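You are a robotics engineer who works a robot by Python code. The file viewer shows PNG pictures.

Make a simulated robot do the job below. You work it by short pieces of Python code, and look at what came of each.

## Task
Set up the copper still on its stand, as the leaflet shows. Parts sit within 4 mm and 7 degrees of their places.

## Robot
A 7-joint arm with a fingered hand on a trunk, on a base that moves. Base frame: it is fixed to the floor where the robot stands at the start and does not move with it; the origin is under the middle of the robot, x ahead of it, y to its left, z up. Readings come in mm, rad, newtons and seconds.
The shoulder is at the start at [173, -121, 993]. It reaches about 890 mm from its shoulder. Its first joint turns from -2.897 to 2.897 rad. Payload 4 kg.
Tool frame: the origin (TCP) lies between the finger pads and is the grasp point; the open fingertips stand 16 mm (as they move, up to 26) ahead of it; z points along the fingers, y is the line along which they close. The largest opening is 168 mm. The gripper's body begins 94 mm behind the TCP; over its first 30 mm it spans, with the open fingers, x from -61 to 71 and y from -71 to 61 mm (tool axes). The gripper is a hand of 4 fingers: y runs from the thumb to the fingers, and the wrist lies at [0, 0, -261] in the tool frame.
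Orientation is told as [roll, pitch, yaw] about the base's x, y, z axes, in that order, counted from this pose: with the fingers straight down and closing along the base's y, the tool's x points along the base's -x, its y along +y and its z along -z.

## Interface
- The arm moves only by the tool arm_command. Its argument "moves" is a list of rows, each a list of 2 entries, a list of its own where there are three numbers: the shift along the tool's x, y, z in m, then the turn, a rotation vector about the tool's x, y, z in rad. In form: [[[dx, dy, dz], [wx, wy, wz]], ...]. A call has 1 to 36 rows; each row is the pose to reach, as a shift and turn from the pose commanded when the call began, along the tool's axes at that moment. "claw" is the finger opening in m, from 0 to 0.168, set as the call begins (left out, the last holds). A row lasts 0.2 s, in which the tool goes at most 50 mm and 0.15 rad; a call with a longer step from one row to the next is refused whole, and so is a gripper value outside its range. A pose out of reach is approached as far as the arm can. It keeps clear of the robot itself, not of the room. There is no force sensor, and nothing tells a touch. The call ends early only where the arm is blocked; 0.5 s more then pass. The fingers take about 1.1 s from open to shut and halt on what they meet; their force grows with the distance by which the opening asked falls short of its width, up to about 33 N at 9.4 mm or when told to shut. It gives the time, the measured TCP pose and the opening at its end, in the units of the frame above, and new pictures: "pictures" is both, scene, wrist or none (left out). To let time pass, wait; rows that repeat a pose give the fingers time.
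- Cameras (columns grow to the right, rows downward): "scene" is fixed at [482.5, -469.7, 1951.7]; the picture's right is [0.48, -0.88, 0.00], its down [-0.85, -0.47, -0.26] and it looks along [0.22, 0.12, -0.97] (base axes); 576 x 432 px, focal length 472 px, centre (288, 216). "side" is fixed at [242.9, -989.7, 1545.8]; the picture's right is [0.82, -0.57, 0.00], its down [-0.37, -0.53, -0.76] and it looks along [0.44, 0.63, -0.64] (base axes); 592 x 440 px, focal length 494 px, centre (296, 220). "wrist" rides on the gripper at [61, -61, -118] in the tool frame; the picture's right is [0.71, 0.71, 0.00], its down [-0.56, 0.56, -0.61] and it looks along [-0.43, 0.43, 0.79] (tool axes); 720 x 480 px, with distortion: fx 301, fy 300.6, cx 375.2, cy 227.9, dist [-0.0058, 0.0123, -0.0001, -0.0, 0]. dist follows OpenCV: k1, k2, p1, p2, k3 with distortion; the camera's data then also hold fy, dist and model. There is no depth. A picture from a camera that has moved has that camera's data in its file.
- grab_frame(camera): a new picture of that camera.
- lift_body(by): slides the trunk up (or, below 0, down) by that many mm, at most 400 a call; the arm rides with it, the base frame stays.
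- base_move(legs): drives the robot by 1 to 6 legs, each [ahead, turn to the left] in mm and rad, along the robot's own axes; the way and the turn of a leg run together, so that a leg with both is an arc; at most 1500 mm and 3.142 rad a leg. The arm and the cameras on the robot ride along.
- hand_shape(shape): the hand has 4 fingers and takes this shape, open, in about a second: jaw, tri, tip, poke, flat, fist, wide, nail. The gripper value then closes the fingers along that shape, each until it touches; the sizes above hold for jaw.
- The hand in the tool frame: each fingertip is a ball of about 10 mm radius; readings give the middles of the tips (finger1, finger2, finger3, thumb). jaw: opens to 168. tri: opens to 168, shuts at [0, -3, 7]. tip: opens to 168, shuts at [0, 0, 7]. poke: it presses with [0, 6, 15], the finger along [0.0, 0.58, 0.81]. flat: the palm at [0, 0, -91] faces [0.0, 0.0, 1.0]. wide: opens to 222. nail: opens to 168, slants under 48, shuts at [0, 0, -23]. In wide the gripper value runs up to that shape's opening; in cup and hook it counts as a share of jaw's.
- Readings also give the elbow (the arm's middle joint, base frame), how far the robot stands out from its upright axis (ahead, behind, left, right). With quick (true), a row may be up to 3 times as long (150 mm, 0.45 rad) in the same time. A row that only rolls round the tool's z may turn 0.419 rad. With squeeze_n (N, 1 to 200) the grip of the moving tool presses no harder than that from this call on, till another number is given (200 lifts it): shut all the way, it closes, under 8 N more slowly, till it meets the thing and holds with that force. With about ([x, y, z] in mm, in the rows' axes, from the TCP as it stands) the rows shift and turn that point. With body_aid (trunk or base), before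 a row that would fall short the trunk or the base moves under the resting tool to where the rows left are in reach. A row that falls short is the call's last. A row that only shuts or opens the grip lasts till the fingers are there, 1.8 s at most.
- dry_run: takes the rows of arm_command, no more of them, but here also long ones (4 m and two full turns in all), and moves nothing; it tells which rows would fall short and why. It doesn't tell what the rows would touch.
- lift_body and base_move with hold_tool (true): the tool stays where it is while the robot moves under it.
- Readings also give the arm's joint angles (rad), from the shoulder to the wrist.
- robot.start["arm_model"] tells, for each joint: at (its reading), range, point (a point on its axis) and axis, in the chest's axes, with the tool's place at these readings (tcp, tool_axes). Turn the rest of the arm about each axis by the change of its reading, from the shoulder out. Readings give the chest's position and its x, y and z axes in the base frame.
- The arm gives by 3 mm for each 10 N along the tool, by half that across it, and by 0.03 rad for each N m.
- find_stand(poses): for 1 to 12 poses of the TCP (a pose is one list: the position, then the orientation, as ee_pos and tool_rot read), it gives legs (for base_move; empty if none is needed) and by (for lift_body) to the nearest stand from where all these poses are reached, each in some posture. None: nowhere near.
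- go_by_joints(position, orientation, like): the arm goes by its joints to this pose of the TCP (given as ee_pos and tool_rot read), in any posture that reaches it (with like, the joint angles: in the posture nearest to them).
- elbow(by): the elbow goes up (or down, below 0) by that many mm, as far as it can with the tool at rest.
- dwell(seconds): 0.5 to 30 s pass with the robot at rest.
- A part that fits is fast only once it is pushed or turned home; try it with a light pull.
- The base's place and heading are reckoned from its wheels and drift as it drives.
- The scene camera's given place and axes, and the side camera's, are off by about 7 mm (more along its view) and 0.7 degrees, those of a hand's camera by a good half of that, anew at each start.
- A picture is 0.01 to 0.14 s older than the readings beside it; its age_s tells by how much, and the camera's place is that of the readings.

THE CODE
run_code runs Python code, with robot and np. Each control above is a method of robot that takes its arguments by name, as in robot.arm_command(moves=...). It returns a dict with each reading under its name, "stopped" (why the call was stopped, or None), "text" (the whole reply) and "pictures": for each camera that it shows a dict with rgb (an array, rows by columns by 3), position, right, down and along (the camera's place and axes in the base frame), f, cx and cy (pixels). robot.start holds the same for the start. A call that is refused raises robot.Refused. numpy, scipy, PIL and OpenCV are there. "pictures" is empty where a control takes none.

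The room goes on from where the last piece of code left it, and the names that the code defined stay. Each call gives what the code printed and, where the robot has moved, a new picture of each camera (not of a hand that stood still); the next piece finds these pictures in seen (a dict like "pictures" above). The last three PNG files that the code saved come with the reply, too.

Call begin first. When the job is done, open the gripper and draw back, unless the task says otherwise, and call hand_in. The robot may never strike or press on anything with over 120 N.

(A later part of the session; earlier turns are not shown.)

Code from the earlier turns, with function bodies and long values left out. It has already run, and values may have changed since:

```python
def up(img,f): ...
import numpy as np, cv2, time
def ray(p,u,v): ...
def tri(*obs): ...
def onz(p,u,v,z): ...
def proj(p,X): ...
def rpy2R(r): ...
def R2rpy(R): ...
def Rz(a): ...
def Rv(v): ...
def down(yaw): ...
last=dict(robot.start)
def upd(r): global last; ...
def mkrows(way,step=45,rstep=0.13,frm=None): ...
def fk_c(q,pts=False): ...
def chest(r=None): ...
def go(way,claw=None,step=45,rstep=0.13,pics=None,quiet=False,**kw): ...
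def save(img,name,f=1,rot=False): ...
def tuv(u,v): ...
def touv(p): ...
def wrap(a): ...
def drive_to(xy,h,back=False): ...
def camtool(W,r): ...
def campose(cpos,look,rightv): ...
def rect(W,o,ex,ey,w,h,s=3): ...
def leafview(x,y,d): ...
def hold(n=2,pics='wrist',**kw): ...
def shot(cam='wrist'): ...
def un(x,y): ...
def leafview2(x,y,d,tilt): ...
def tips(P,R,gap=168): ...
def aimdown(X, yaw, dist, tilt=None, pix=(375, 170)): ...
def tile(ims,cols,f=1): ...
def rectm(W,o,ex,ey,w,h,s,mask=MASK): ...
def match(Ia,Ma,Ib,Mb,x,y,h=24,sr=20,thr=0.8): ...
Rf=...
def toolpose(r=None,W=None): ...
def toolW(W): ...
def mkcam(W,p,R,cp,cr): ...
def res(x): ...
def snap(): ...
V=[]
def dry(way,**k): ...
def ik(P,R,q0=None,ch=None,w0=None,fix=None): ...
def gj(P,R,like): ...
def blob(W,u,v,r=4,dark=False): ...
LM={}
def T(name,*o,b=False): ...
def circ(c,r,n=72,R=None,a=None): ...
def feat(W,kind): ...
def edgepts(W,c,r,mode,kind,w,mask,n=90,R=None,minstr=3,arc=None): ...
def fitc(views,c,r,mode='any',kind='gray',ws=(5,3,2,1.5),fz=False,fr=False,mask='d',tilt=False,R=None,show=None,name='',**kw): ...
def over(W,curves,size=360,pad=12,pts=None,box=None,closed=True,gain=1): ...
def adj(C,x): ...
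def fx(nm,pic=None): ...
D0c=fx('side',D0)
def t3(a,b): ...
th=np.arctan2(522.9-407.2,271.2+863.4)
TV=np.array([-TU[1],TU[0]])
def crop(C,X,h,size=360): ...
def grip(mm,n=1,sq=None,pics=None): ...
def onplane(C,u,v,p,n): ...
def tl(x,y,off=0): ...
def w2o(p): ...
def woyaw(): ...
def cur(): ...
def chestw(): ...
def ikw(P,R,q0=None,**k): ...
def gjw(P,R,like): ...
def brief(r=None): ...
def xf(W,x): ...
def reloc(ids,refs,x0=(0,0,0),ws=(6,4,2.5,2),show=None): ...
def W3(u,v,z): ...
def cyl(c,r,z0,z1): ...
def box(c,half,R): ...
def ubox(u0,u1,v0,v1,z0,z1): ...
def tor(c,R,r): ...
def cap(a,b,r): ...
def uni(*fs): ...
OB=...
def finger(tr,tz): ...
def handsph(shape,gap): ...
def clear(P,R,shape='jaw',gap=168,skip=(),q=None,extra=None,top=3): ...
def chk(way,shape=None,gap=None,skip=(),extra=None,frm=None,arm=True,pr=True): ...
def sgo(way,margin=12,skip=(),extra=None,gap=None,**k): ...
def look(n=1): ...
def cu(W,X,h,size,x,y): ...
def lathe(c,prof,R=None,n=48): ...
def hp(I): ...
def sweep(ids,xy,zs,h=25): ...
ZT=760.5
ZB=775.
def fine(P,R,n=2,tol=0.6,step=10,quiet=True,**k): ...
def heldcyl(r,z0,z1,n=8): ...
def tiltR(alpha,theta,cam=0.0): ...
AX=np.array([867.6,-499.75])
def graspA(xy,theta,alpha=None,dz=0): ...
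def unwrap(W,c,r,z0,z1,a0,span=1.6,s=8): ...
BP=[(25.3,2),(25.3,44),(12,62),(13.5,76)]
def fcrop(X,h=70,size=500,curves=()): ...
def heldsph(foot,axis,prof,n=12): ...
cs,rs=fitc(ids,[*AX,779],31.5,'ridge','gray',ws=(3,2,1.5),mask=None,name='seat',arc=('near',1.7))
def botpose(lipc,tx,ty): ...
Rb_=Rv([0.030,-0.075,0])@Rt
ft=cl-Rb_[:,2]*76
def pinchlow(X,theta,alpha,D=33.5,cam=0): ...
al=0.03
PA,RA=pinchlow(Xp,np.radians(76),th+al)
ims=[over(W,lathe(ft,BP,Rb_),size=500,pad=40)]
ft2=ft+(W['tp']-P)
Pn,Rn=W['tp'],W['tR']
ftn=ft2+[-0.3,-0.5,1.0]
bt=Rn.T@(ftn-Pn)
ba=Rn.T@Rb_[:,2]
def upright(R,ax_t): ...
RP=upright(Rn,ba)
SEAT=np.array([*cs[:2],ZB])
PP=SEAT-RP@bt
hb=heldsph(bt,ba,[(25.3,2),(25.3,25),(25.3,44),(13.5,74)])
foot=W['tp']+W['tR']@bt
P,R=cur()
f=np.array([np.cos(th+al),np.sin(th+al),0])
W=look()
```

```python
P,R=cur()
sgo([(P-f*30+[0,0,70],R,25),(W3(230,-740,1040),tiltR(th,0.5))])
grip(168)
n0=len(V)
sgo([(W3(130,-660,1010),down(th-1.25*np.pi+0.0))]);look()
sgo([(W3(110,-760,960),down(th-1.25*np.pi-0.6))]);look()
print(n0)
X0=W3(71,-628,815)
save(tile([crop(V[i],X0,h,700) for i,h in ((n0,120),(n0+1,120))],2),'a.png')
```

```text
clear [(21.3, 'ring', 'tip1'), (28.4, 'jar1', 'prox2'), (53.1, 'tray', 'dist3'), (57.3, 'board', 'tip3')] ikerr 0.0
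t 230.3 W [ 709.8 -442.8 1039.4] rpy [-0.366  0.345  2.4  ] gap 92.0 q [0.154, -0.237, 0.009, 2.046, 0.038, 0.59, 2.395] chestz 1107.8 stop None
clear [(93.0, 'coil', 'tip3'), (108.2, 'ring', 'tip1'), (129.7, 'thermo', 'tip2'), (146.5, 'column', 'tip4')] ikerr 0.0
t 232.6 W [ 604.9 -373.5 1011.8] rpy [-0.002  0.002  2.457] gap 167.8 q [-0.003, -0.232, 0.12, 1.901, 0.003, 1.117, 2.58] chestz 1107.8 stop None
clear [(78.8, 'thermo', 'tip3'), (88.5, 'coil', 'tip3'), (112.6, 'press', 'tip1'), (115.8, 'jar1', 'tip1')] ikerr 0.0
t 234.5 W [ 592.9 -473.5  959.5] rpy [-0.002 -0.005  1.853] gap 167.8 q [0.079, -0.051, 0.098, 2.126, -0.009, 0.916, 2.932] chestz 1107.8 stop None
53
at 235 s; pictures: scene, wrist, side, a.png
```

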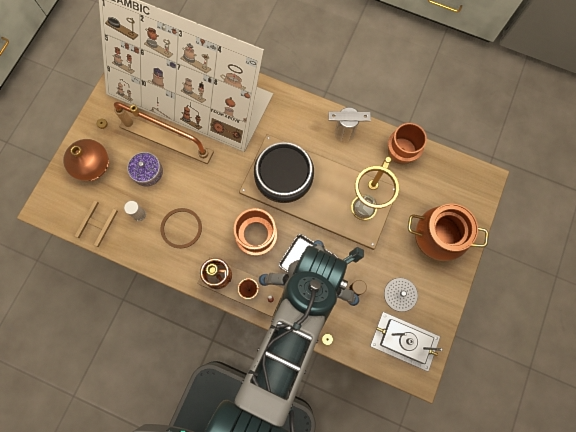

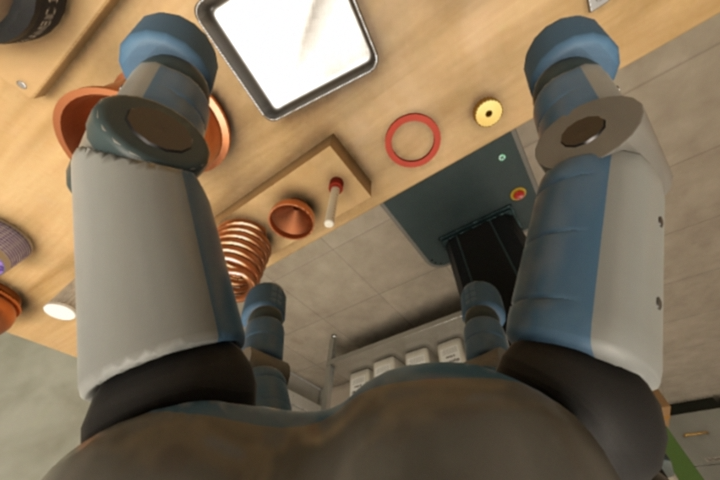

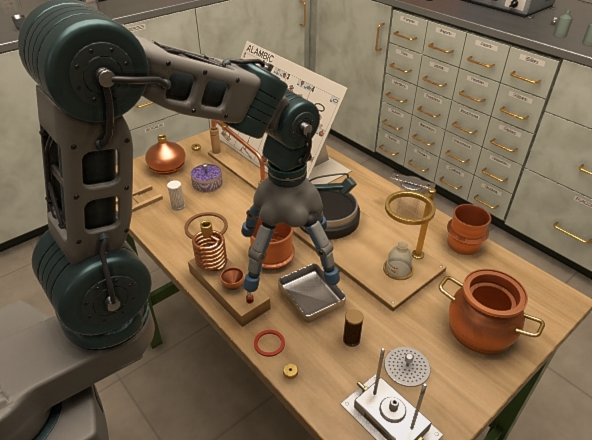

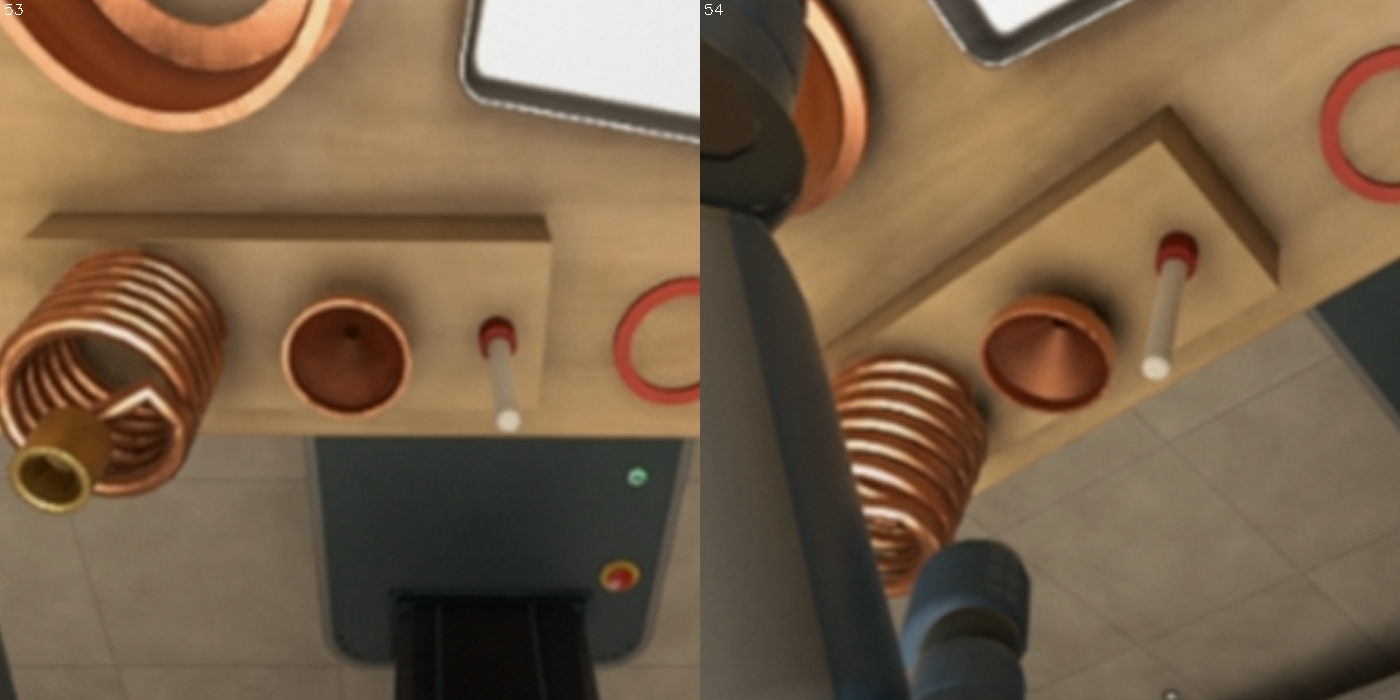

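```python
sgo([(W3(60,-700,1000),down(-2.6)),(W3(20,-660,990),down(th-np.pi/4))],rstep=0.14);look()
Rf=tiltR(th,0.35,np.pi)
sgo([(W3(-25,-650,880),Rf)]);look()
save(tile([crop(V[i],X0,h,700) for i,h in ((n0+2,110),(n0+3,130))],2),'a.png')
```

```text
clear [(75.4, 'coil', 'tip2'), (79.1, 'thermo', 'tip3'), (116.3, 'jar1', 'tip1'), (116.7, 'press', 'tip1')] ikerr 0.0
Traceback (most recent call last):
  File "code63", line 2, in <module>
    sgo([(W3(60,-700,1000),down(-2.6)),(W3(20,-660,990),down(th-np.pi/4))],rstep=0.14);look()
    ~~~^^^^^^^^^^^^^^^^^^^^^^^^^^^^^^^^^^^^^^^^^^^^^^^^^^^^^^^^^^^^^^^^^^^^^^^^^^^^^^^
  File "code34", line 85, in sgo
    assert 'every row' in t,t
           ^^^^^^^^^^^^^^^^
AssertionError: would fall short: row 24, 25, 26, 27, 28 (row 24: joint 7 at its end (1 is at the shoulder); short by 2.0 mm and 2.775 rad; another posture of the arm reaches the last pose; with body_aid the robot looks for a place from which the rows are in reach)
fingertips at the last pose, as now bent (base frame): [[404.0, -329.0, 983.0], [535.0, -315.0, 983.0], [549.0, -447.0, 983.0], [417.0, -461.0, 983.0]]
at 235 s; pictures: scene, wrist, side
```

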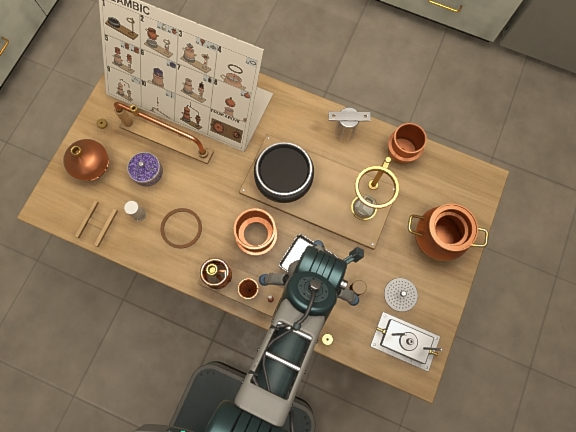

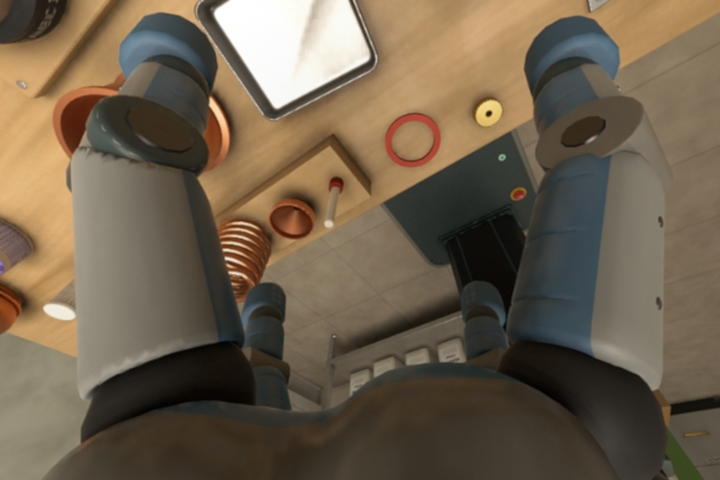

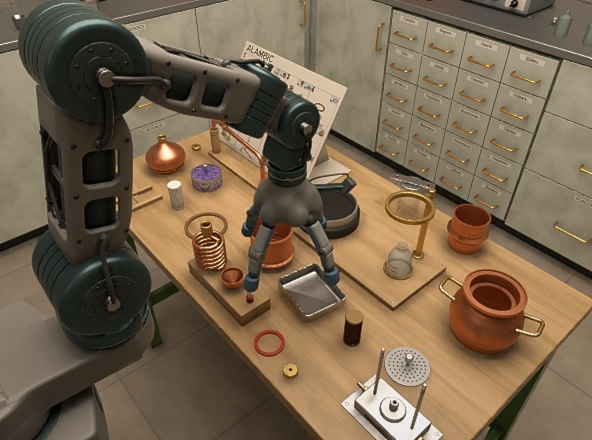

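```python
sgo([(W3(60,-700,1000),down(-2.6))],rstep=0.14);sgo([(W3(40,-660,990),down(th-np.pi/4))],rstep=0.14);look()
Rf=tiltR(th,0.2,np.pi)
sgo([(W3(-10,-650,940),Rf),(W3(-25,-650,880),Rf)]);look()
save(tile([crop(V[i],X0,h,700) for i,h in ((n0+2,110),(n0+3,130))],2),'a.png')
```

```text
clear [(79.1, 'thermo', 'tip3'), (89.2, 'coil', 'tip4'), (116.3, 'jar1', 'tip1'), (116.7, 'press', 'tip1')] ikerr 0.0
t 238.0 W [ 537.3 -419.7 1000. ] rpy [ 0.008  0.001 -2.597] gap 167.8 q [0.246, -0.548, -0.096, 2.19, 0.016, 1.045, 1.408] chestz 1107.7 stop None
clear [(76.1, 'coil', 'tip1'), (115.4, 'thermo', 'tip3'), (133.0, 'column', 'tip2'), (155.5, 'funnel', 'tip2')] ikerr 0.0
t 241.2 W [ 513.1 -381.4  989.9] rpy [-0.003  0.003 -0.682] gap 167.8 q [0.377, -0.88, -0.03, 2.159, -0.005, 1.018, -0.288] chestz 1107.7 stop None
clear [(5.9, 'coil', 'tip2'), (29.6, 'thermo', 'tip3'), (62.5, 'funnel', 'tip2'), (84.7, 'rack', 'tip2')] ikerr 0.0
Traceback (most recent call last):
  File "code64", line 4, in <module>
    sgo([(W3(-10,-650,940),Rf),(W3(-25,-650,880),Rf)]);look()
    ~~~^^^^^^^^^^^^^^^^^^^^^^^^^^^^^^^^^^^^^^^^^^^^^^^
  File "code34", line 83, in sgo
    assert d>=margin,'too close'
           ^^^^^^^^^
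AssertionError: too close
at 242 s; pictures: scene, wrist, side
```

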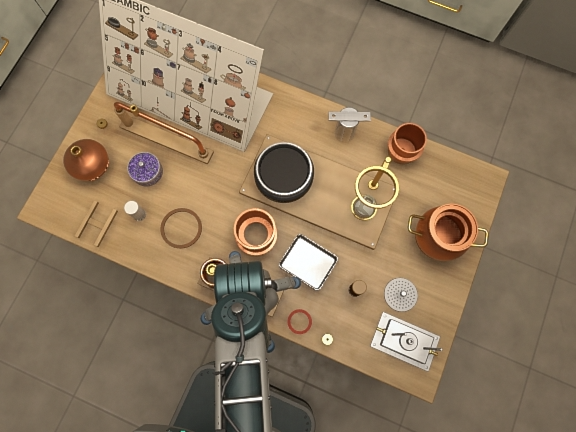

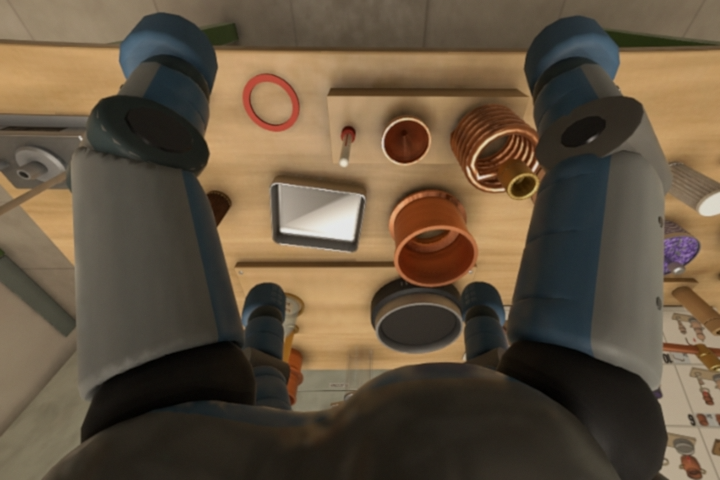

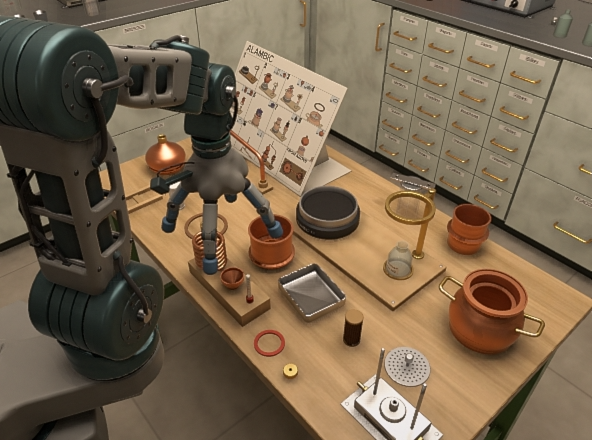

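```python
ids=[53,54,55];sh=[]
cf,rf=fitc(ids,[540,-346.5,818],21.5,'ridge','gray',ws=(3,2,1.5),show=sh,name='funnel rim')
cc,rc=fitc([53,55],LM['coil'],9.5,'ridge','gray',ws=(3,2,1.5),show=sh,name='coil socket',mask=None)
T('thermo',(53,*blob(V[53],*cu(V[53],X0,120,700,508,419))),(54,*blob(V[54],*cu(V[54],X0,120,700,455,367))),(55,*blob(V[55],344,163)))
T('rackFR',(53,*cu(V[53],X0,120,700,551,240)),(54,*cu(V[54],X0,120,700,460,138)))
T('rackNR',(54,*cu(V[54],X0,120,700,579,287)),(55,329,95))
for k in('thermo','rackFR','rackNR'): print(k,touv(LM[k]))
print(touv(cf),touv(cc))
FP=[(23,0),(23,-10),(5,-30)]
sh+=[over(V[i],lathe(cf,FP)) for i in ids]
sh.append(over(D0c,lathe(cf,FP)))
save(tile(sh,3),'a.png')
```

```text
funnel rim c [ 540.02 -345.79  822.88] r 23.43  n [90, 55, 90] med px 0.11
coil socket c [ 533.51 -263.48  905.82] r 10.49  n [90, 90] med px 0.10
thermo [ 545.948 -403.539  867.274] [0.2, 0.2, 0.1]
rackFR [ 582.749 -419.792  790.374] [0.1, 0.1]
rackNR [ 511.312 -425.392  790.085] [0.9, 0.9]
thermo [  69.8   -685.155]
rackFR [ 104.763 -705.058]
rackNR [  33.126 -703.381]
[  69.759 -627.102] [  71.639 -544.557]
at 242 s; pictures: a.png
```

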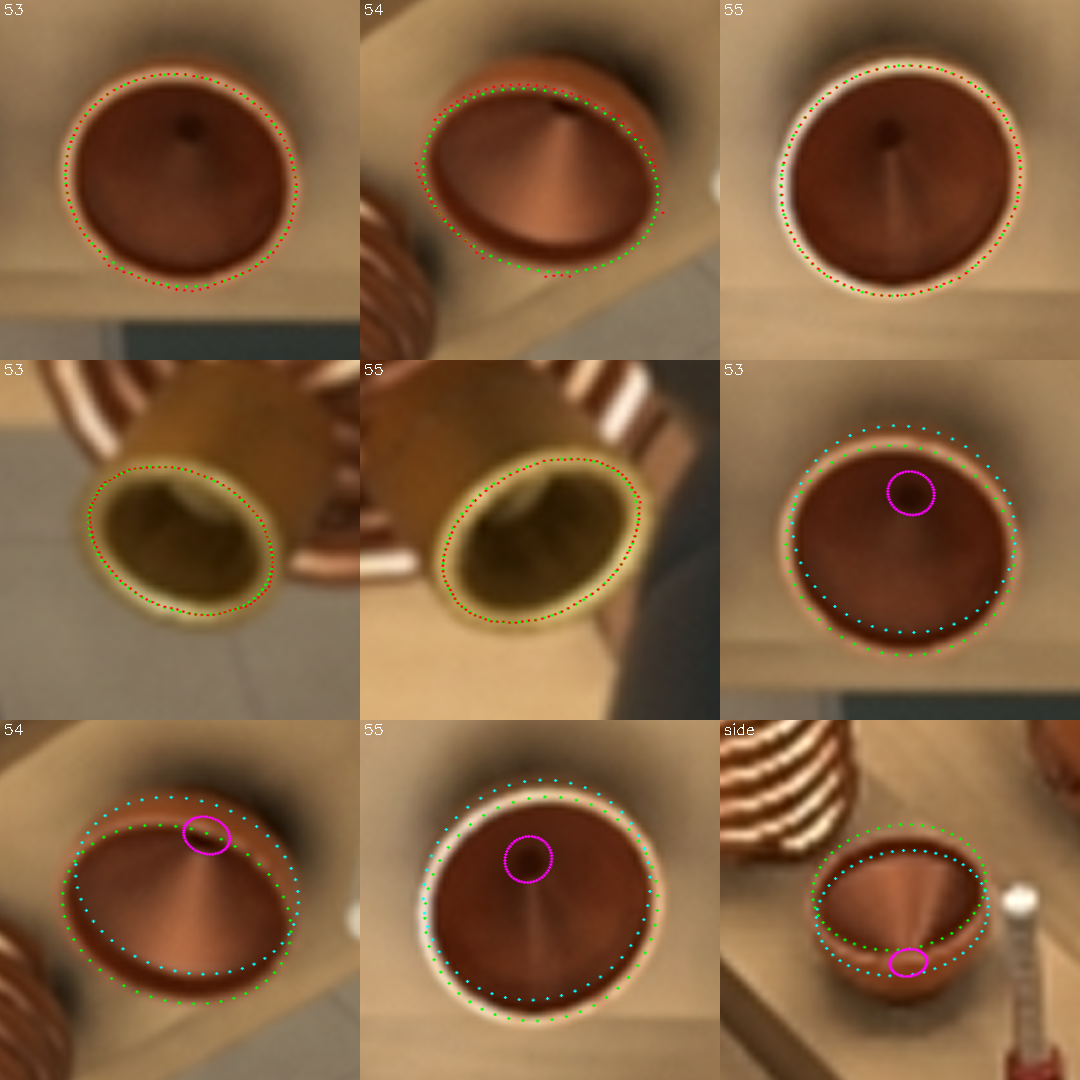

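```python
FUN=np.array([540.0,-345.8,822.]);LM['coil']=cc.copy()
OB['rack']=ubox(33,106,-503,-706,ZT,790.5);OB['coil']=uni(cyl(cc,34,790,880),cyl(cc,12.5,790,907));OB['thermo']=uni(cyl(LM['thermo'],4.5,790,868),cyl(LM['thermo'],8,790,805));OB['funnel']=cyl(FUN,25,790,822)
def tipR(alpha,theta,f1up=True):
    # pinch axis horizontal; finger1 on the far/upper side if f1up
    f=np.array([np.cos(alpha),np.sin(alpha),0]);return Rv(np.cross(f,[0,0,1])*theta)@down(alpha+(-np.pi if f1up else 0))
potP=uni(cyl(LM['heater'],72,810,930),cap([*(LM['heater'][:2]+TV*95),900],[*(LM['heater'][:2]-TV*95),900],25))
OB['potP']=potP;_pot=OB.pop('pot')
for t in (25,30,35,40,45,50):
  for up_ in (True,False):
    best=[]
    for a in np.radians(np.arange(-180,180,10)):
        R=tipR(th+a,np.radians(t),up_);P=FUN+[0,0,-5]-R[:,2]*7
        c=clear(P,R,'tip',62,skip=('funnel',),top=1)[0];best.append((c[0],int(round(np.degrees(a))),c[1],c[2]))
    bp=[]
    for a in np.radians(np.arange(-40,100,10)):
        R=tipR(th+a,np.radians(t),up_);cs_=[]
        for z,g in ((872,62),(880,50),(890,50),(905,50)):
            P=np.array([*AX,z])-R[:,2]*7;cs_.append(clear(P,R,'tip',g,skip=('bottle',),top=1)[0])
        c=min(cs_);bp.append((c[0],int(round(np.degrees(a))),c[1],c[2]))
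    print(t,up_,'pick',sorted(best)[::-1][:3],'\n     place',sorted(bp)[::-1][:2])
OB.pop('potP');OB['pot']=_pot
```

```text
25 True pick [(13.6, 50, 'table', 'tip3'), (8.2, 40, 'thermo', 'prox2'), (7.3, 60, 'coil', 'tip1')] 
     place [(-1.7, -10, 'ring', 'dist2'), (-1.7, -20, 'ring', 'dist4')]
25 False pick [(13.6, 50, 'table', 'tip1'), (8.2, 40, 'thermo', 'prox4'), (7.3, 60, 'coil', 'tip3')] 
     place [(-1.7, -10, 'ring', 'dist4'), (-1.7, -20, 'ring', 'dist2')]
30 True pick [(5.8, 40, 'thermo', 'prox2'), (3.2, 50, 'table', 'tip3'), (1.9, 120, 'table', 'tip3')] 
     place [(-0.2, -20, 'ring', 'dist4'), (-0.3, 30, 'ring', 'dist2')]
30 False pick [(5.8, 40, 'thermo', 'prox4'), (3.2, 50, 'table', 'tip1'), (1.9, 120, 'table', 'tip1')] 
     place [(-0.2, -20, 'ring', 'dist2'), (-0.3, 30, 'ring', 'dist4')]
35 True pick [(4.1, 40, 'thermo', 'prox2'), (-2.3, 30, 'thermo', 'dist2'), (-6.4, 50, 'table', 'tip3')] 
     place [(1.5, -20, 'ring', 'dist4'), (1.4, 30, 'ring', 'dist2')]
35 False pick [(4.1, 40, 'thermo', 'prox4'), (-2.3, 30, 'thermo', 'dist4'), (-6.4, 50, 'table', 'tip1')] 
     place [(1.5, -20, 'ring', 'dist2'), (1.4, 30, 'ring', 'dist4')]
40 True pick [(3.1, 40, 'table', 'tip3'), (-4.0, 30, 'thermo', 'dist2'), (-7.6, 10, 'thermo', 'dist2')] 
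     place [(3.4, -20, 'ring', 'dist4'), (3.3, 30, 'ring', 'dist2')]
40 False pick [(3.1, 40, 'table', 'tip1'), (-4.0, 30, 'thermo', 'dist4'), (-7.6, 10, 'thermo', 'dist4')] 
     place [(3.4, -20, 'ring', 'dist2'), (3.3, 30, 'ring', 'dist4')]
45 True pick [(-1.5, 40, 'table', 'tip3'), (-5.3, 30, 'thermo', 'dist2'), (-6.9, 10, 'thermo', 'dist2')] 
     place [(5.4, 20, 'ring', 'dist2'), (5.4, 10, 'ring', 'dist2')]
45 False pick [(-1.5, 40, 'table', 'tip1'), (-5.3, 30, 'thermo', 'dist4'), (-6.9, 10, 'thermo', 'dist4')] 
     place [(5.4, 20, 'ring', 'dist4'), (5.4, 10, 'ring', 'dist4')]
50 True pick [(-6.1, 30, 'thermo', 'dist2'), (-6.1, 10, 'thermo', 'dist2'), (-6.7, 40, 'table', 'tip3')] 
     place [(7.5, 80, 'ring', 'dist2'), (7.5, 70, 'ring', 'dist2')]
50 False pick [(-6.1, 30, 'thermo', 'dist4'), (-6.1, 10, 'thermo', 'dist4'), (-6.7, 40, 'table', 'tip1')] 
     place [(7.5, 80, 'ring', 'dist4'), (7.5, 70, 'ring', 'dist4')]
at 242 s; pictures: none, as the robot has not moved
```

```python
sgo([(W3(60,-760,1100),down(th-np.pi/4))])
upd(robot.base_move(legs=[[220,0]]));brief()
ids=[look()['id']]
sgo([(W3(330,-860,1090),down(-1.4))]);ids.append(look()['id'])
reloc(ids,['heater','ring','column']);print(touv(chestw()[0]))
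n0=len(V)
for uv,z,yaw in (((340,-960),1010,-1.7),((440,-990),1000,-3.0),((330,-1040),1000,-0.5)):
    sgo([(W3(*uv,z),down(yaw))]);look()
print(n0)
X0=np.array([899,-706,830.])
save(tile([crop(V[i],X0,130,600) for i in range(n0-1,n0+3)],2),'a.png')
```

```text
clear [(87.7, 'coil', 'tip2'), (122.9, 'thermo', 'tip3'), (140.4, 'column', 'tip2'), (158.6, 'funnel', 'tip2')] ikerr 0.0
t 242.8 W [ 545.2 -479.7 1098.6] rpy [ 0.003  0.002 -0.686] gap 167.8 q [0.536, -0.744, -0.119, 1.859, -0.024, 1.401, -0.559] chestz 1107.7 stop None
t 244.6 W [ 765.4 -460.7 1099.2] rpy [ 0.002  0.    -0.687] gap 167.8 q [0.534, -0.749, -0.12, 1.862, -0.01, 1.398, -0.567] chestz 1108.7 stop None
clear [(118.7, 'ring', 'tip2'), (200.8, 'press', 'arm2'), (201.5, 'pot', 'tip3'), (226.0, 'bottle', 'tip2')] ikerr 0.0
t 248.2 W [ 824.8 -549.7 1087.6] rpy [ 0.002  0.002 -1.399] gap 167.8 q [0.567, -0.487, 0.059, 1.702, -0.009, 1.379, -0.152] chestz 1107.1 stop None
reloc [-1.062 -0.464 -0.203] med 0.40261637219782964 [(56, 'heater', 57), (56, 'ring', 89), (56, 'column', 16), (57, 'heater', 0), (57, 'ring', 78), (57, 'column', 0)]
[-206.679 -739.24 ]
clear [(42.6, 'ring', 'tip1'), (123.5, 'pot', 'tip2'), (149.1, 'bottle', 'tip1'), (152.2, 'press', 'tip4')] ikerr 0.0
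t 249.6 W [ 840.2 -649.6 1009.4] rpy [-0.003 -0.004 -1.697] gap 167.8 q [0.667, -0.365, 0.244, 1.745, 0.009, 1.155, -0.091] chestz 1107.1 stop None
clear [(41.6, 'ring', 'tip1'), (113.1, 'pot', 'tip3'), (148.2, 'bottle', 'tip1'), (155.7, 'cooler', 'tip1')] ikerr 0.0
t 252.6 W [ 946.5 -670.9  999.2] rpy [-0.004  0.002 -3.007] gap 167.8 q [0.426, -0.035, 0.653, 1.159, -0.014, 1.33, 1.152] chestz 1107.1 stop None
clear [(52.6, 'ring', 'tip4'), (108.5, 'pot', 'tip3'), (147.7, 'press', 'tip1'), (154.8, 'bottle', 'tip4')] ikerr 0.0
t 257.3 W [ 840.9 -731.9 1000.5] rpy [-0.001 -0.004 -0.493] gap 167.8 q [0.92, -0.51, 0.393, 1.564, 0.002, 1.18, -1.398] chestz 1106.6 stop None
58
at 258 s; pictures: scene, wrist, side, a.png
```

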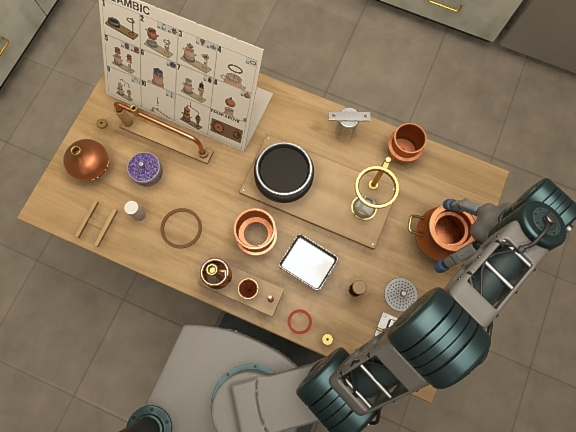

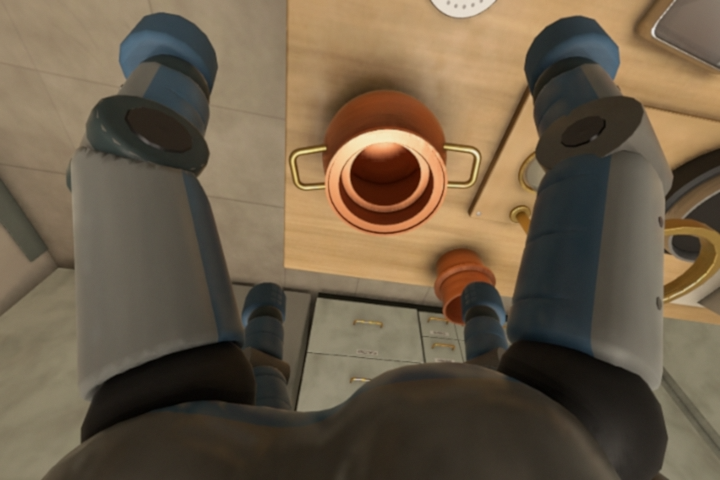

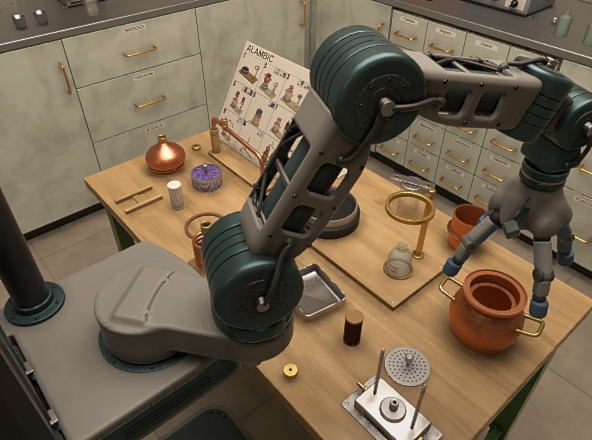

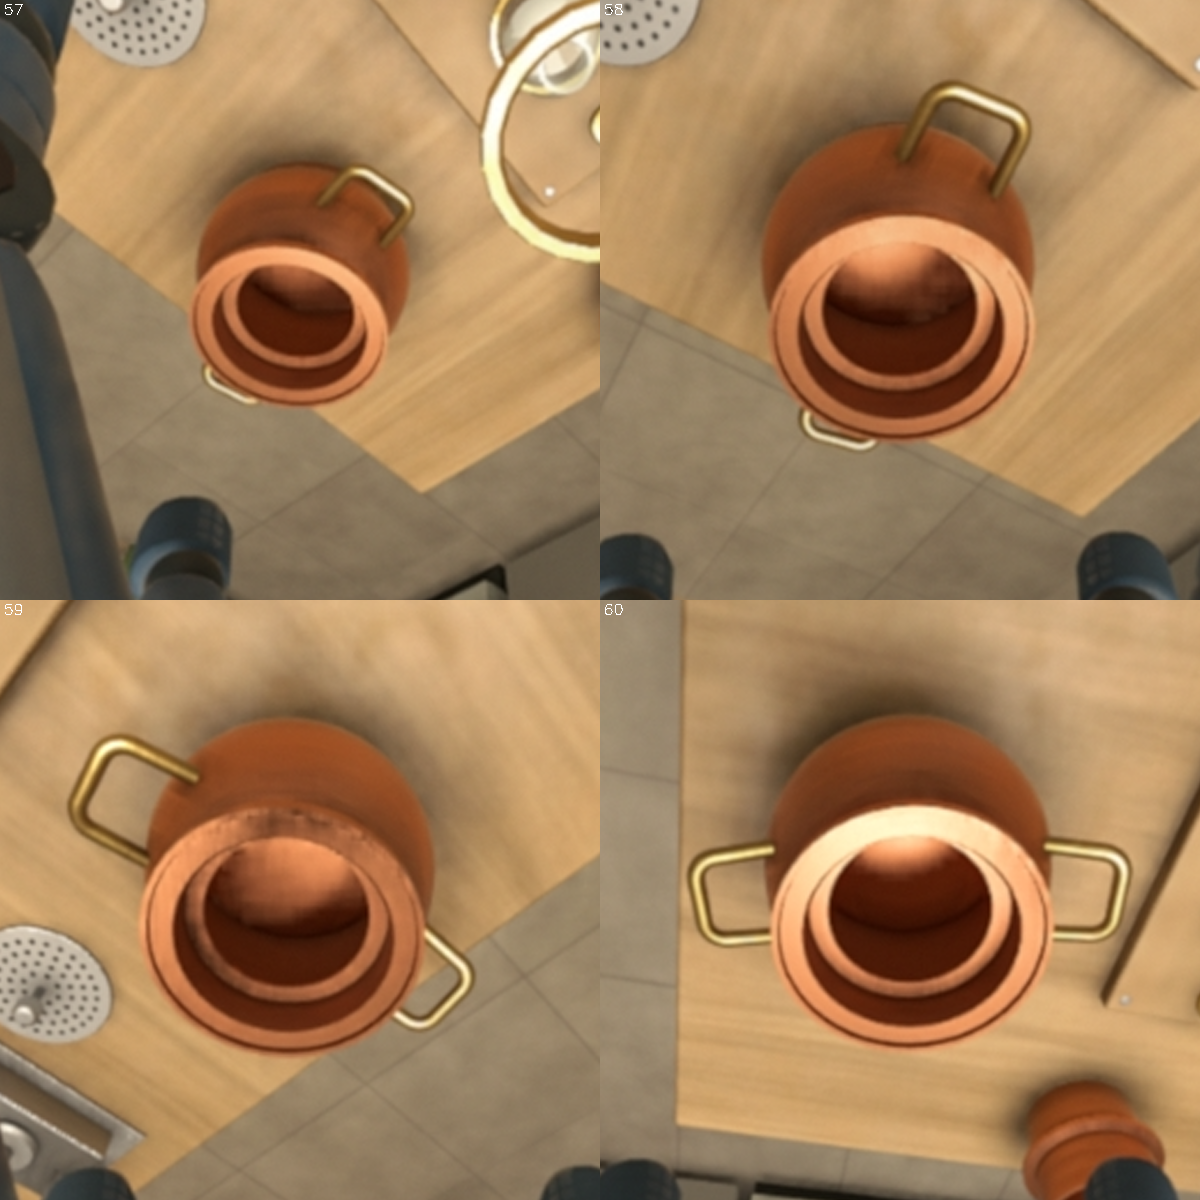

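```python
ids=[57,58,59,60];sh=[]
cin,rin=fitc(ids,[899,-706,870],43,'up','gray',ws=(5,3,2,1.5),show=sh,name='rim inner')
cle,rle=fitc(ids,[*cin[:2],cin[2]-20],36,'up','gray',ws=(4,2,1.5),show=sh,name='ledge inner',arc=('far',1.5))
cgr,rgr=fitc(ids,cin+[0,0,1],53,'valley','gray',ws=(2,1.5),name='groove',arc=('far',1.3))
cou,rou=fitc(ids,cin+[0,0,3],56,'dn','rg',ws=(3,2,1.5),name='outer',arc=('far',1.3),show=sh)
def pc(i,x,y): return (V[i],*cu(V[i],X0,130,600,x,y))
hs=[tri(pc(58,353,88),pc(59,75,208),pc(60,527,250)),tri(pc(58,425,125),pc(59,115,140),pc(60,512,335)),tri(pc(59,422,425),pc(60,93,260)),tri(pc(59,472,378),pc(60,110,340))]
for h,e in hs: print(h,e)
d=(hs[0][0]+hs[1][0]-hs[2][0]-hs[3][0]);HA=np.arctan2(d[1],d[0]);print('handle azimuth',HA,np.linalg.norm(d)/4)
save(tile(sh,4),'a.png')
```

```text
rim inner c [ 895.48 -703.17  870.13] r 44.76  n [87, 88, 74, 86] med px 0.25
ledge inner c [ 895.5  -703.15  848.08] r 35.66  n [43, 43, 43, 43] med px 0.22
groove c [ 895.7  -703.37  871.28] r 54.59  n [37, 37, 37, 37] med px 0.23
outer c [ 895.93 -703.7   871.95] r 55.24  n [35, 37, 30, 37] med px 0.20
[ 851.568 -617.698  829.901] [3.9, 0.4, 3.7]
[ 886.123 -608.914  836.438] [1.3, 1.2, 1.9]
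[ 905.071 -798.342  831.406] [0.6, 0.6]
[ 940.828 -785.683  835.961] [0.1, 0.1]
handle azimuth 1.8647794763520475 93.358777066287
at 258 s; pictures: a.png
```

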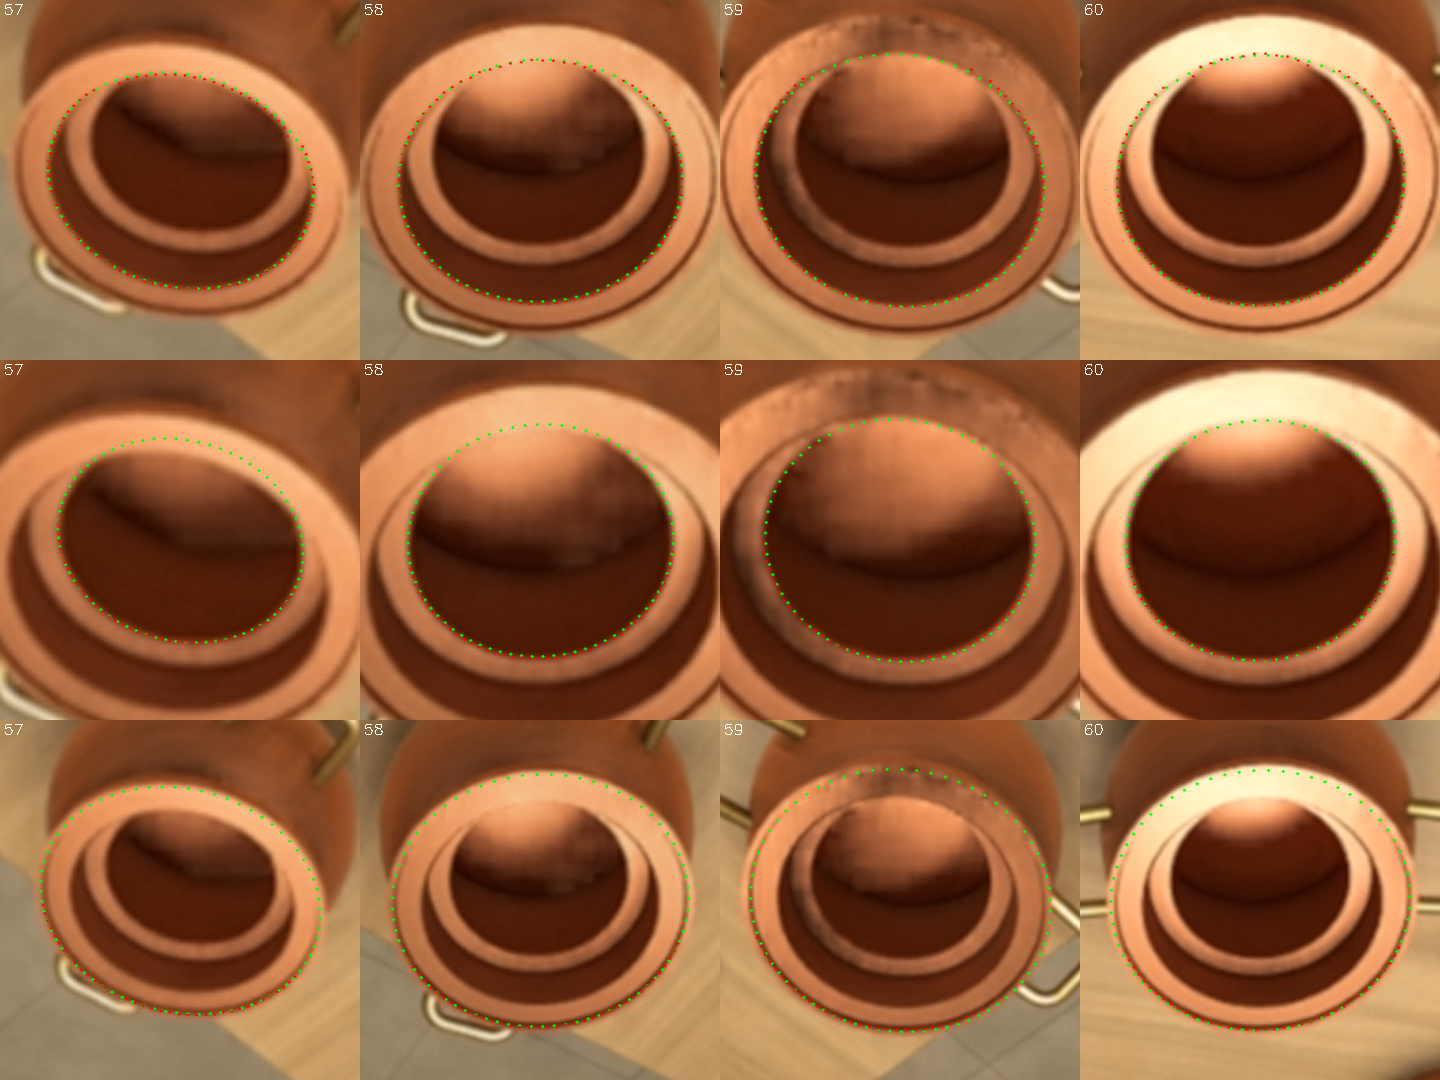

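```python
POT=cin[:2].copy()
PPf=[(60,1),(68,40),(66,62),(50,92),(57,104),(57,112)]
ims=[over(D0c,lathe([*POT,ZT],PPf),size=600,pad=6),over(V[57],lathe([*POT,ZT],PPf),size=600,pad=6)]
def topview(W,c,z,h,s=3,yaw=0):
    ex=Rz(yaw)@[0,-1,0.];ey=Rz(yaw)@[-1.,0,0]
    im=rect(W,np.array([c[0],c[1],z])-ex*h-ey*h,ex,ey,2*h,2*h,s);n=im.shape[0]
    for k in range(-int(h//20)*20,int(h)+1,20):
        x=int(round((k+h)*s));im[x:x+1,::4]=(0,255,255) if k==0 else (255,255,255);im[::4,x:x+1]=(0,255,255) if k==0 else (255,255,255)
    return im
ims+=[topview(V[i],POT,834,100,3,HA-np.pi/2) for i in (59,60)]
sh=[]
ci,ri=fitc([17,18,21,32,36],[*LM['heater'][:2],828],66.5,'up','gray',ws=(2,1.5),name='heater inner top',mask=None,arc=('near',1.2))
cp_,rp_=fitc([17,18,21,32,52,36],[*LM['heater'][:2],812],62,'dn','gray',ws=(5,3,2,1.5),name='plate',arc=('far',1.2),show=sh,minstr=1)
save(tile(ims,2),'a.png');save(tile(sh,3),'b.png')
```

```text
heater inner top c [ 844.94 -274.95  827.13] r 65.77  n [35, 35, 34, 35, 10] med px 0.16
plate c [ 844.88 -275.01  814.76] r 60.70  n [35, 35, 34, 35, 15, 8] med px 0.18
at 258 s; pictures: a.png, b.png
```

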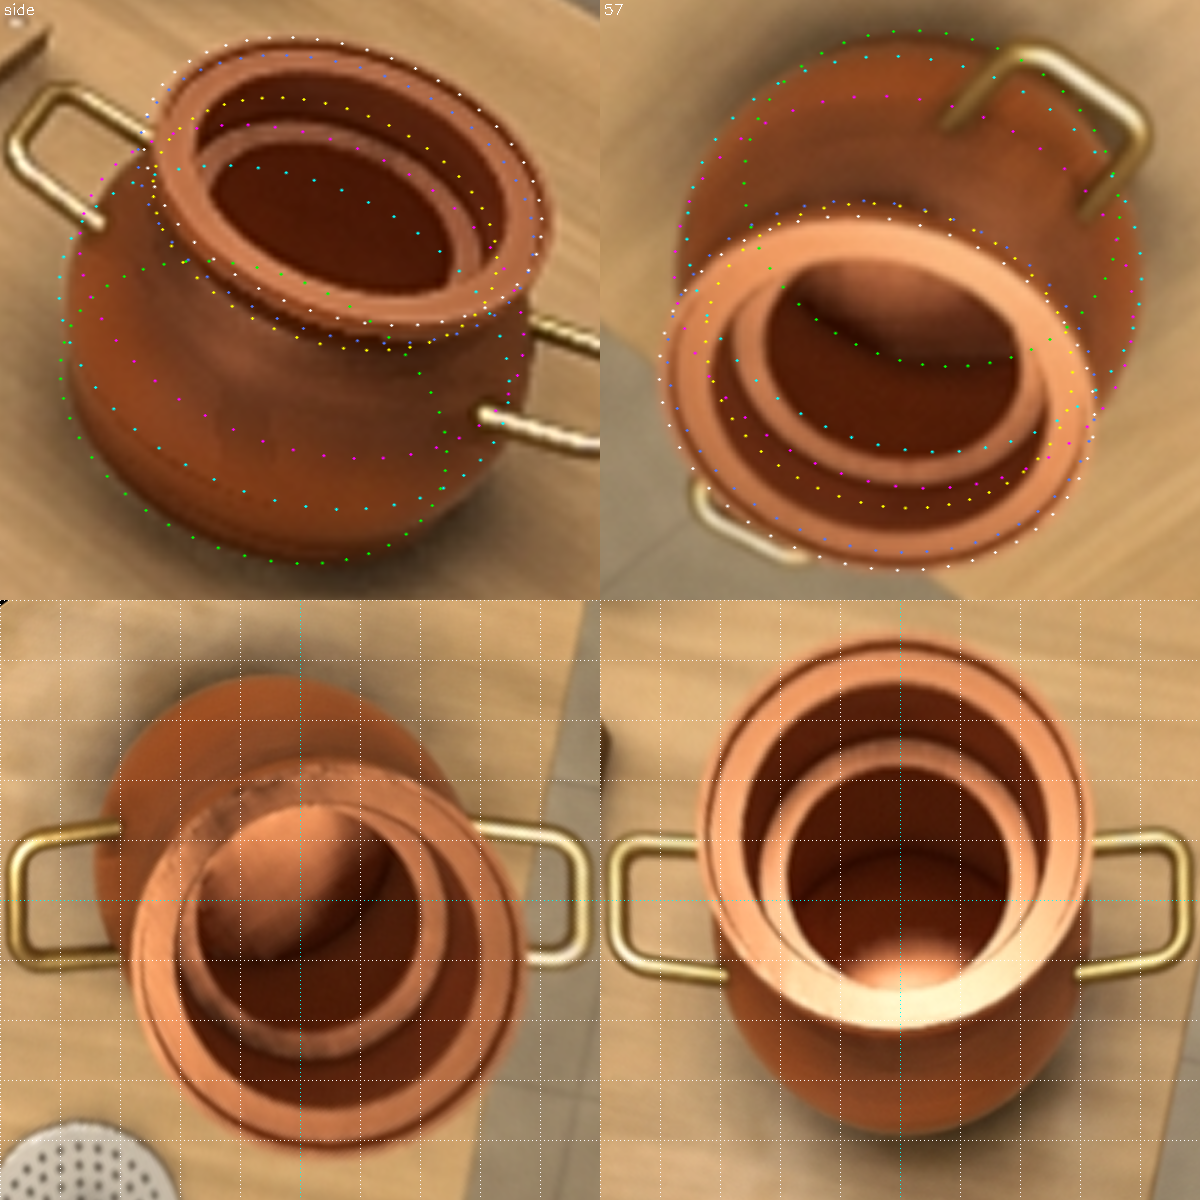

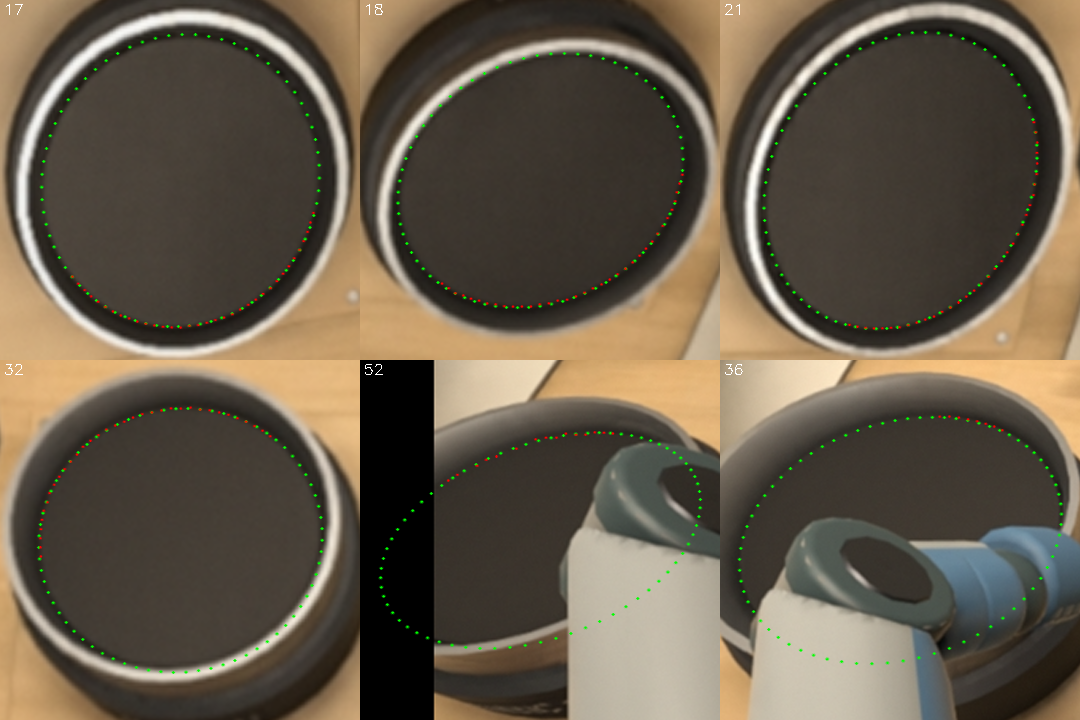

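```python
HA=1.872
OB['pot']=uni(cyl(POT,68,ZT,ZT+70),cyl(POT,57.5,ZT,ZT+113),box([*POT,834],[97,25,5],Rz(HA)))
grip(142,1)
Rg=down(HA-.75*np.pi);Pg=np.array([*POT,864.5])
sgo([(Pg+[0,0,70],Rg,30),(Pg,Rg,14)],margin=5);fine(Pg,Rg)
Wb=look()
grip(0,3,sq=20);print(last['finger_gap'],last['fingertips']);Wg=snap()
go([(Pg+[0,0,25],Rg,6)]);W=look();print(last['finger_gap'],last['fingertips'])
def potfit(W,c):
    return fitc([W],c,44.8,'up','gray',ws=(4,2,1.5),fr=True,mask=None,name='pot',arc=('far',1.6))[0]
ims=[]
for w,dz in((Wb,0),(Wg,0),(W,25)):
    c=potfit(w,[*POT,870.2+dz]);print(w['tR'].T@(c-w['tp']));ims.append(over(w,[circ(c,44.8),circ(c-[0,0,22],35.7)],size=500,pad=40))
save(tile(ims,3),'a.png')
```

```text
clear [(13.5, 'pot', 'tip1'), (83.5, 'ring', 'prox2'), (87.5, 'table', 'tip1'), (98.2, 'board', 'tip2')] ikerr 0.0
t 260.9 W [ 895.2 -702.5  865. ] rpy [-0.002  0.004 -0.488] gap 141.8 q [0.819, -0.475, 0.742, 1.501, 0.002, 0.904, -1.337] chestz 1106.6 stop None
fine err [ 0.8 -1.1 -0.9] [-3. -7.  4.] gap 141.8
97.4 [[58.9, 0.3, 5.9], [0.1, 59.7, 5.7], [-58.6, -0.1, 6.9], [-1.2, -58.4, 6.1]]
t 267.6 W [ 896.1 -702.6  890.1] rpy [ 0.004  0.001 -0.49 ] gap 97.4 q [0.819, -0.469, 0.688, 1.503, -0.009, 0.951, -1.333] chestz 1106.6 stop None
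97.4 [[58.9, 0.3, 5.9], [0.1, 59.7, 5.7], [-58.6, -0.1, 6.9], [-1.2, -58.4, 6.1]]
pot c [ 895.86 -703.37  870.66] r 44.80  n [46] med px 0.08
[ 0.751  0.736 -6.66 ]
pot c [ 896.14 -703.59  873.6 ] r 44.80  n [45] med px 0.07
[ 0.794  0.676 -8.678]
pot c [ 895.11 -701.48  899.02] r 44.80  n [45] med px 0.09
[ 1.117  0.657 -8.823]
at 268 s; pictures: scene, wrist, side, a.png
```

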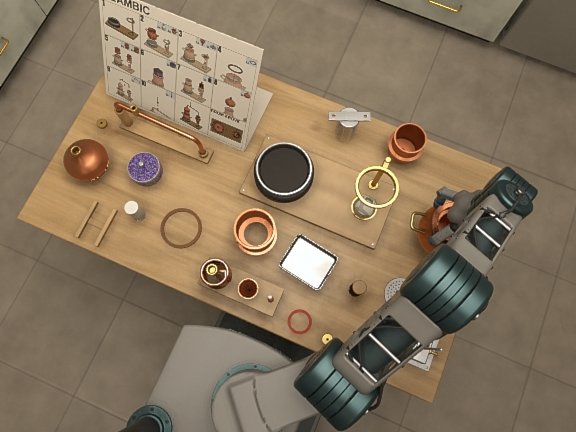

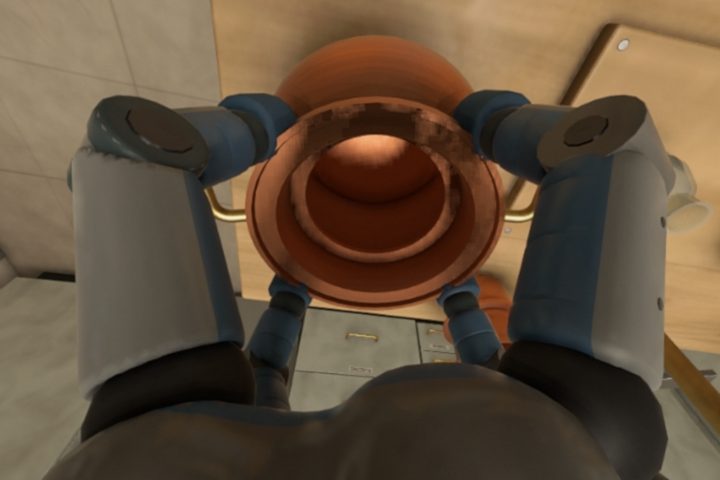

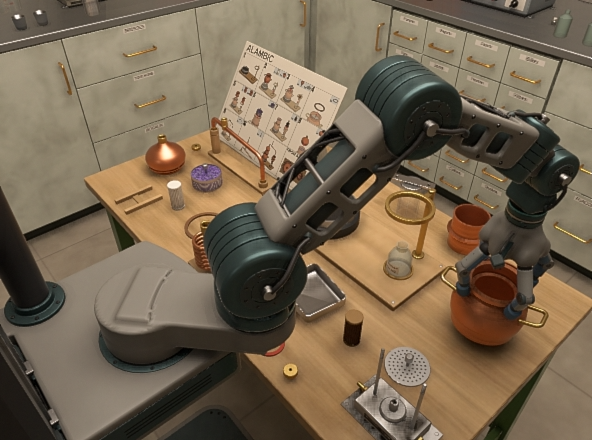

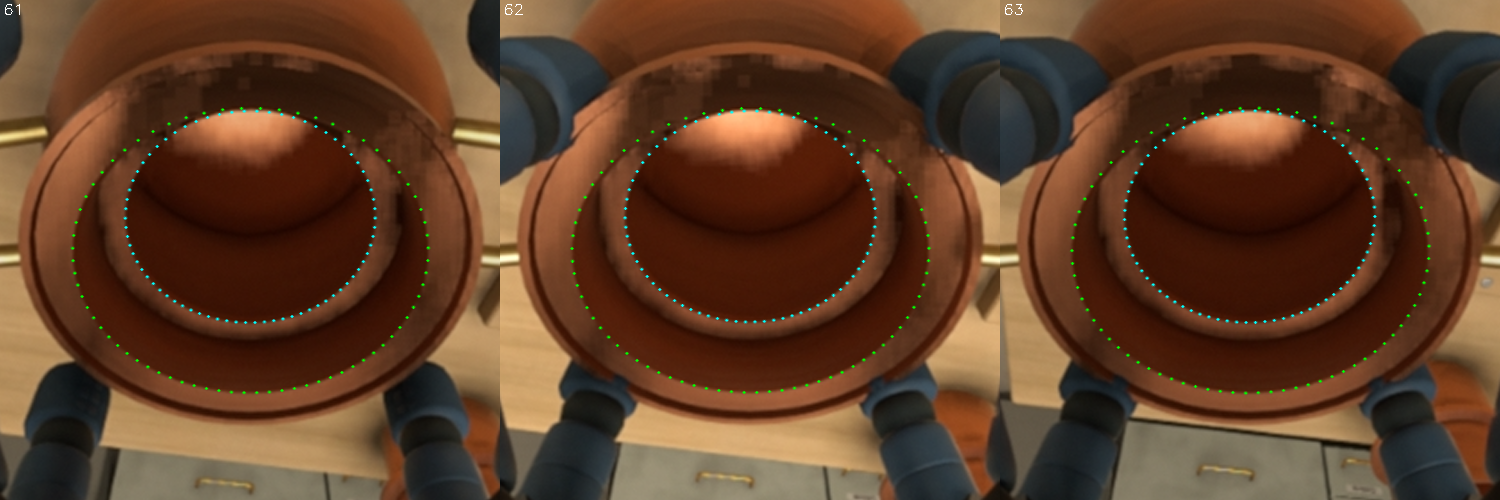

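```python
OB.pop('pot')
pr=np.array([1.1,0.66,-8.8]);pf=pr+[0,0,110]
hp_=np.vstack([heldsph(pf,np.array([0,0,-1.]),[(58,2),(68,30),(68,55),(57,110)],16),[[*(Rg.T@(Rz(HA)@[s*94,t*20,0]))[:2],pf[2]-74,5] for s in(-1,1) for t in(-1,0,1)]])
Rh=down(th+np.pi/2-.75*np.pi);HC=np.array([844.9,-274.9,814.8]);Ph=HC-Rh@pf
sgo([(np.array([885,-700,1000.]),Rg,25),(np.array([840,-690,1095.]),Rg,25),(np.array([800,-500,1095.]),Rh,30),(np.array([*Ph[:2],1090.]),Rh,30),(Ph+[0,0,60],Rh,25)],extra=hp_)
fine(Ph+[0,0,45],Rh)
W=look();c=potfit(W,W['tp']+W['tR']@pr);print(W['tR'].T@(c-W['tp']))
save(tile([over(W,[circ(c,44.8),circ(LM['heater'],68.4),circ(c-[0,0,108],58)],size=600,pad=40)]+fcrop(HC+[0,0,70],70,600,[circ(LM['heater'],68.4),circ(c-[0,0,108],58)])[:1],2),'a.png')
```

```text
clear [(36.6, 'table', 'held'), (39.4, 'ring', 'held'), (46.8, 'heater', 'held'), (73.3, 'column', 'held')] ikerr 0.0
t 274.9 W [ 844.  -277.4  973.7] rpy [-0.004  0.006 -0.684] gap 96.7 q [0.215, -0.695, 0.417, 1.627, -0.009, 1.103, -0.307] chestz 1107.3 stop None
fine err [-0.1 -0.5  0.6] [-3. -5. -1.] gap 96.6
pot c [ 845.65 -275.56  971.36] r 44.80  n [46] med px 0.06
[ 0.347  1.274 -9.523]
at 278 s; pictures: scene, wrist, side, a.png
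```

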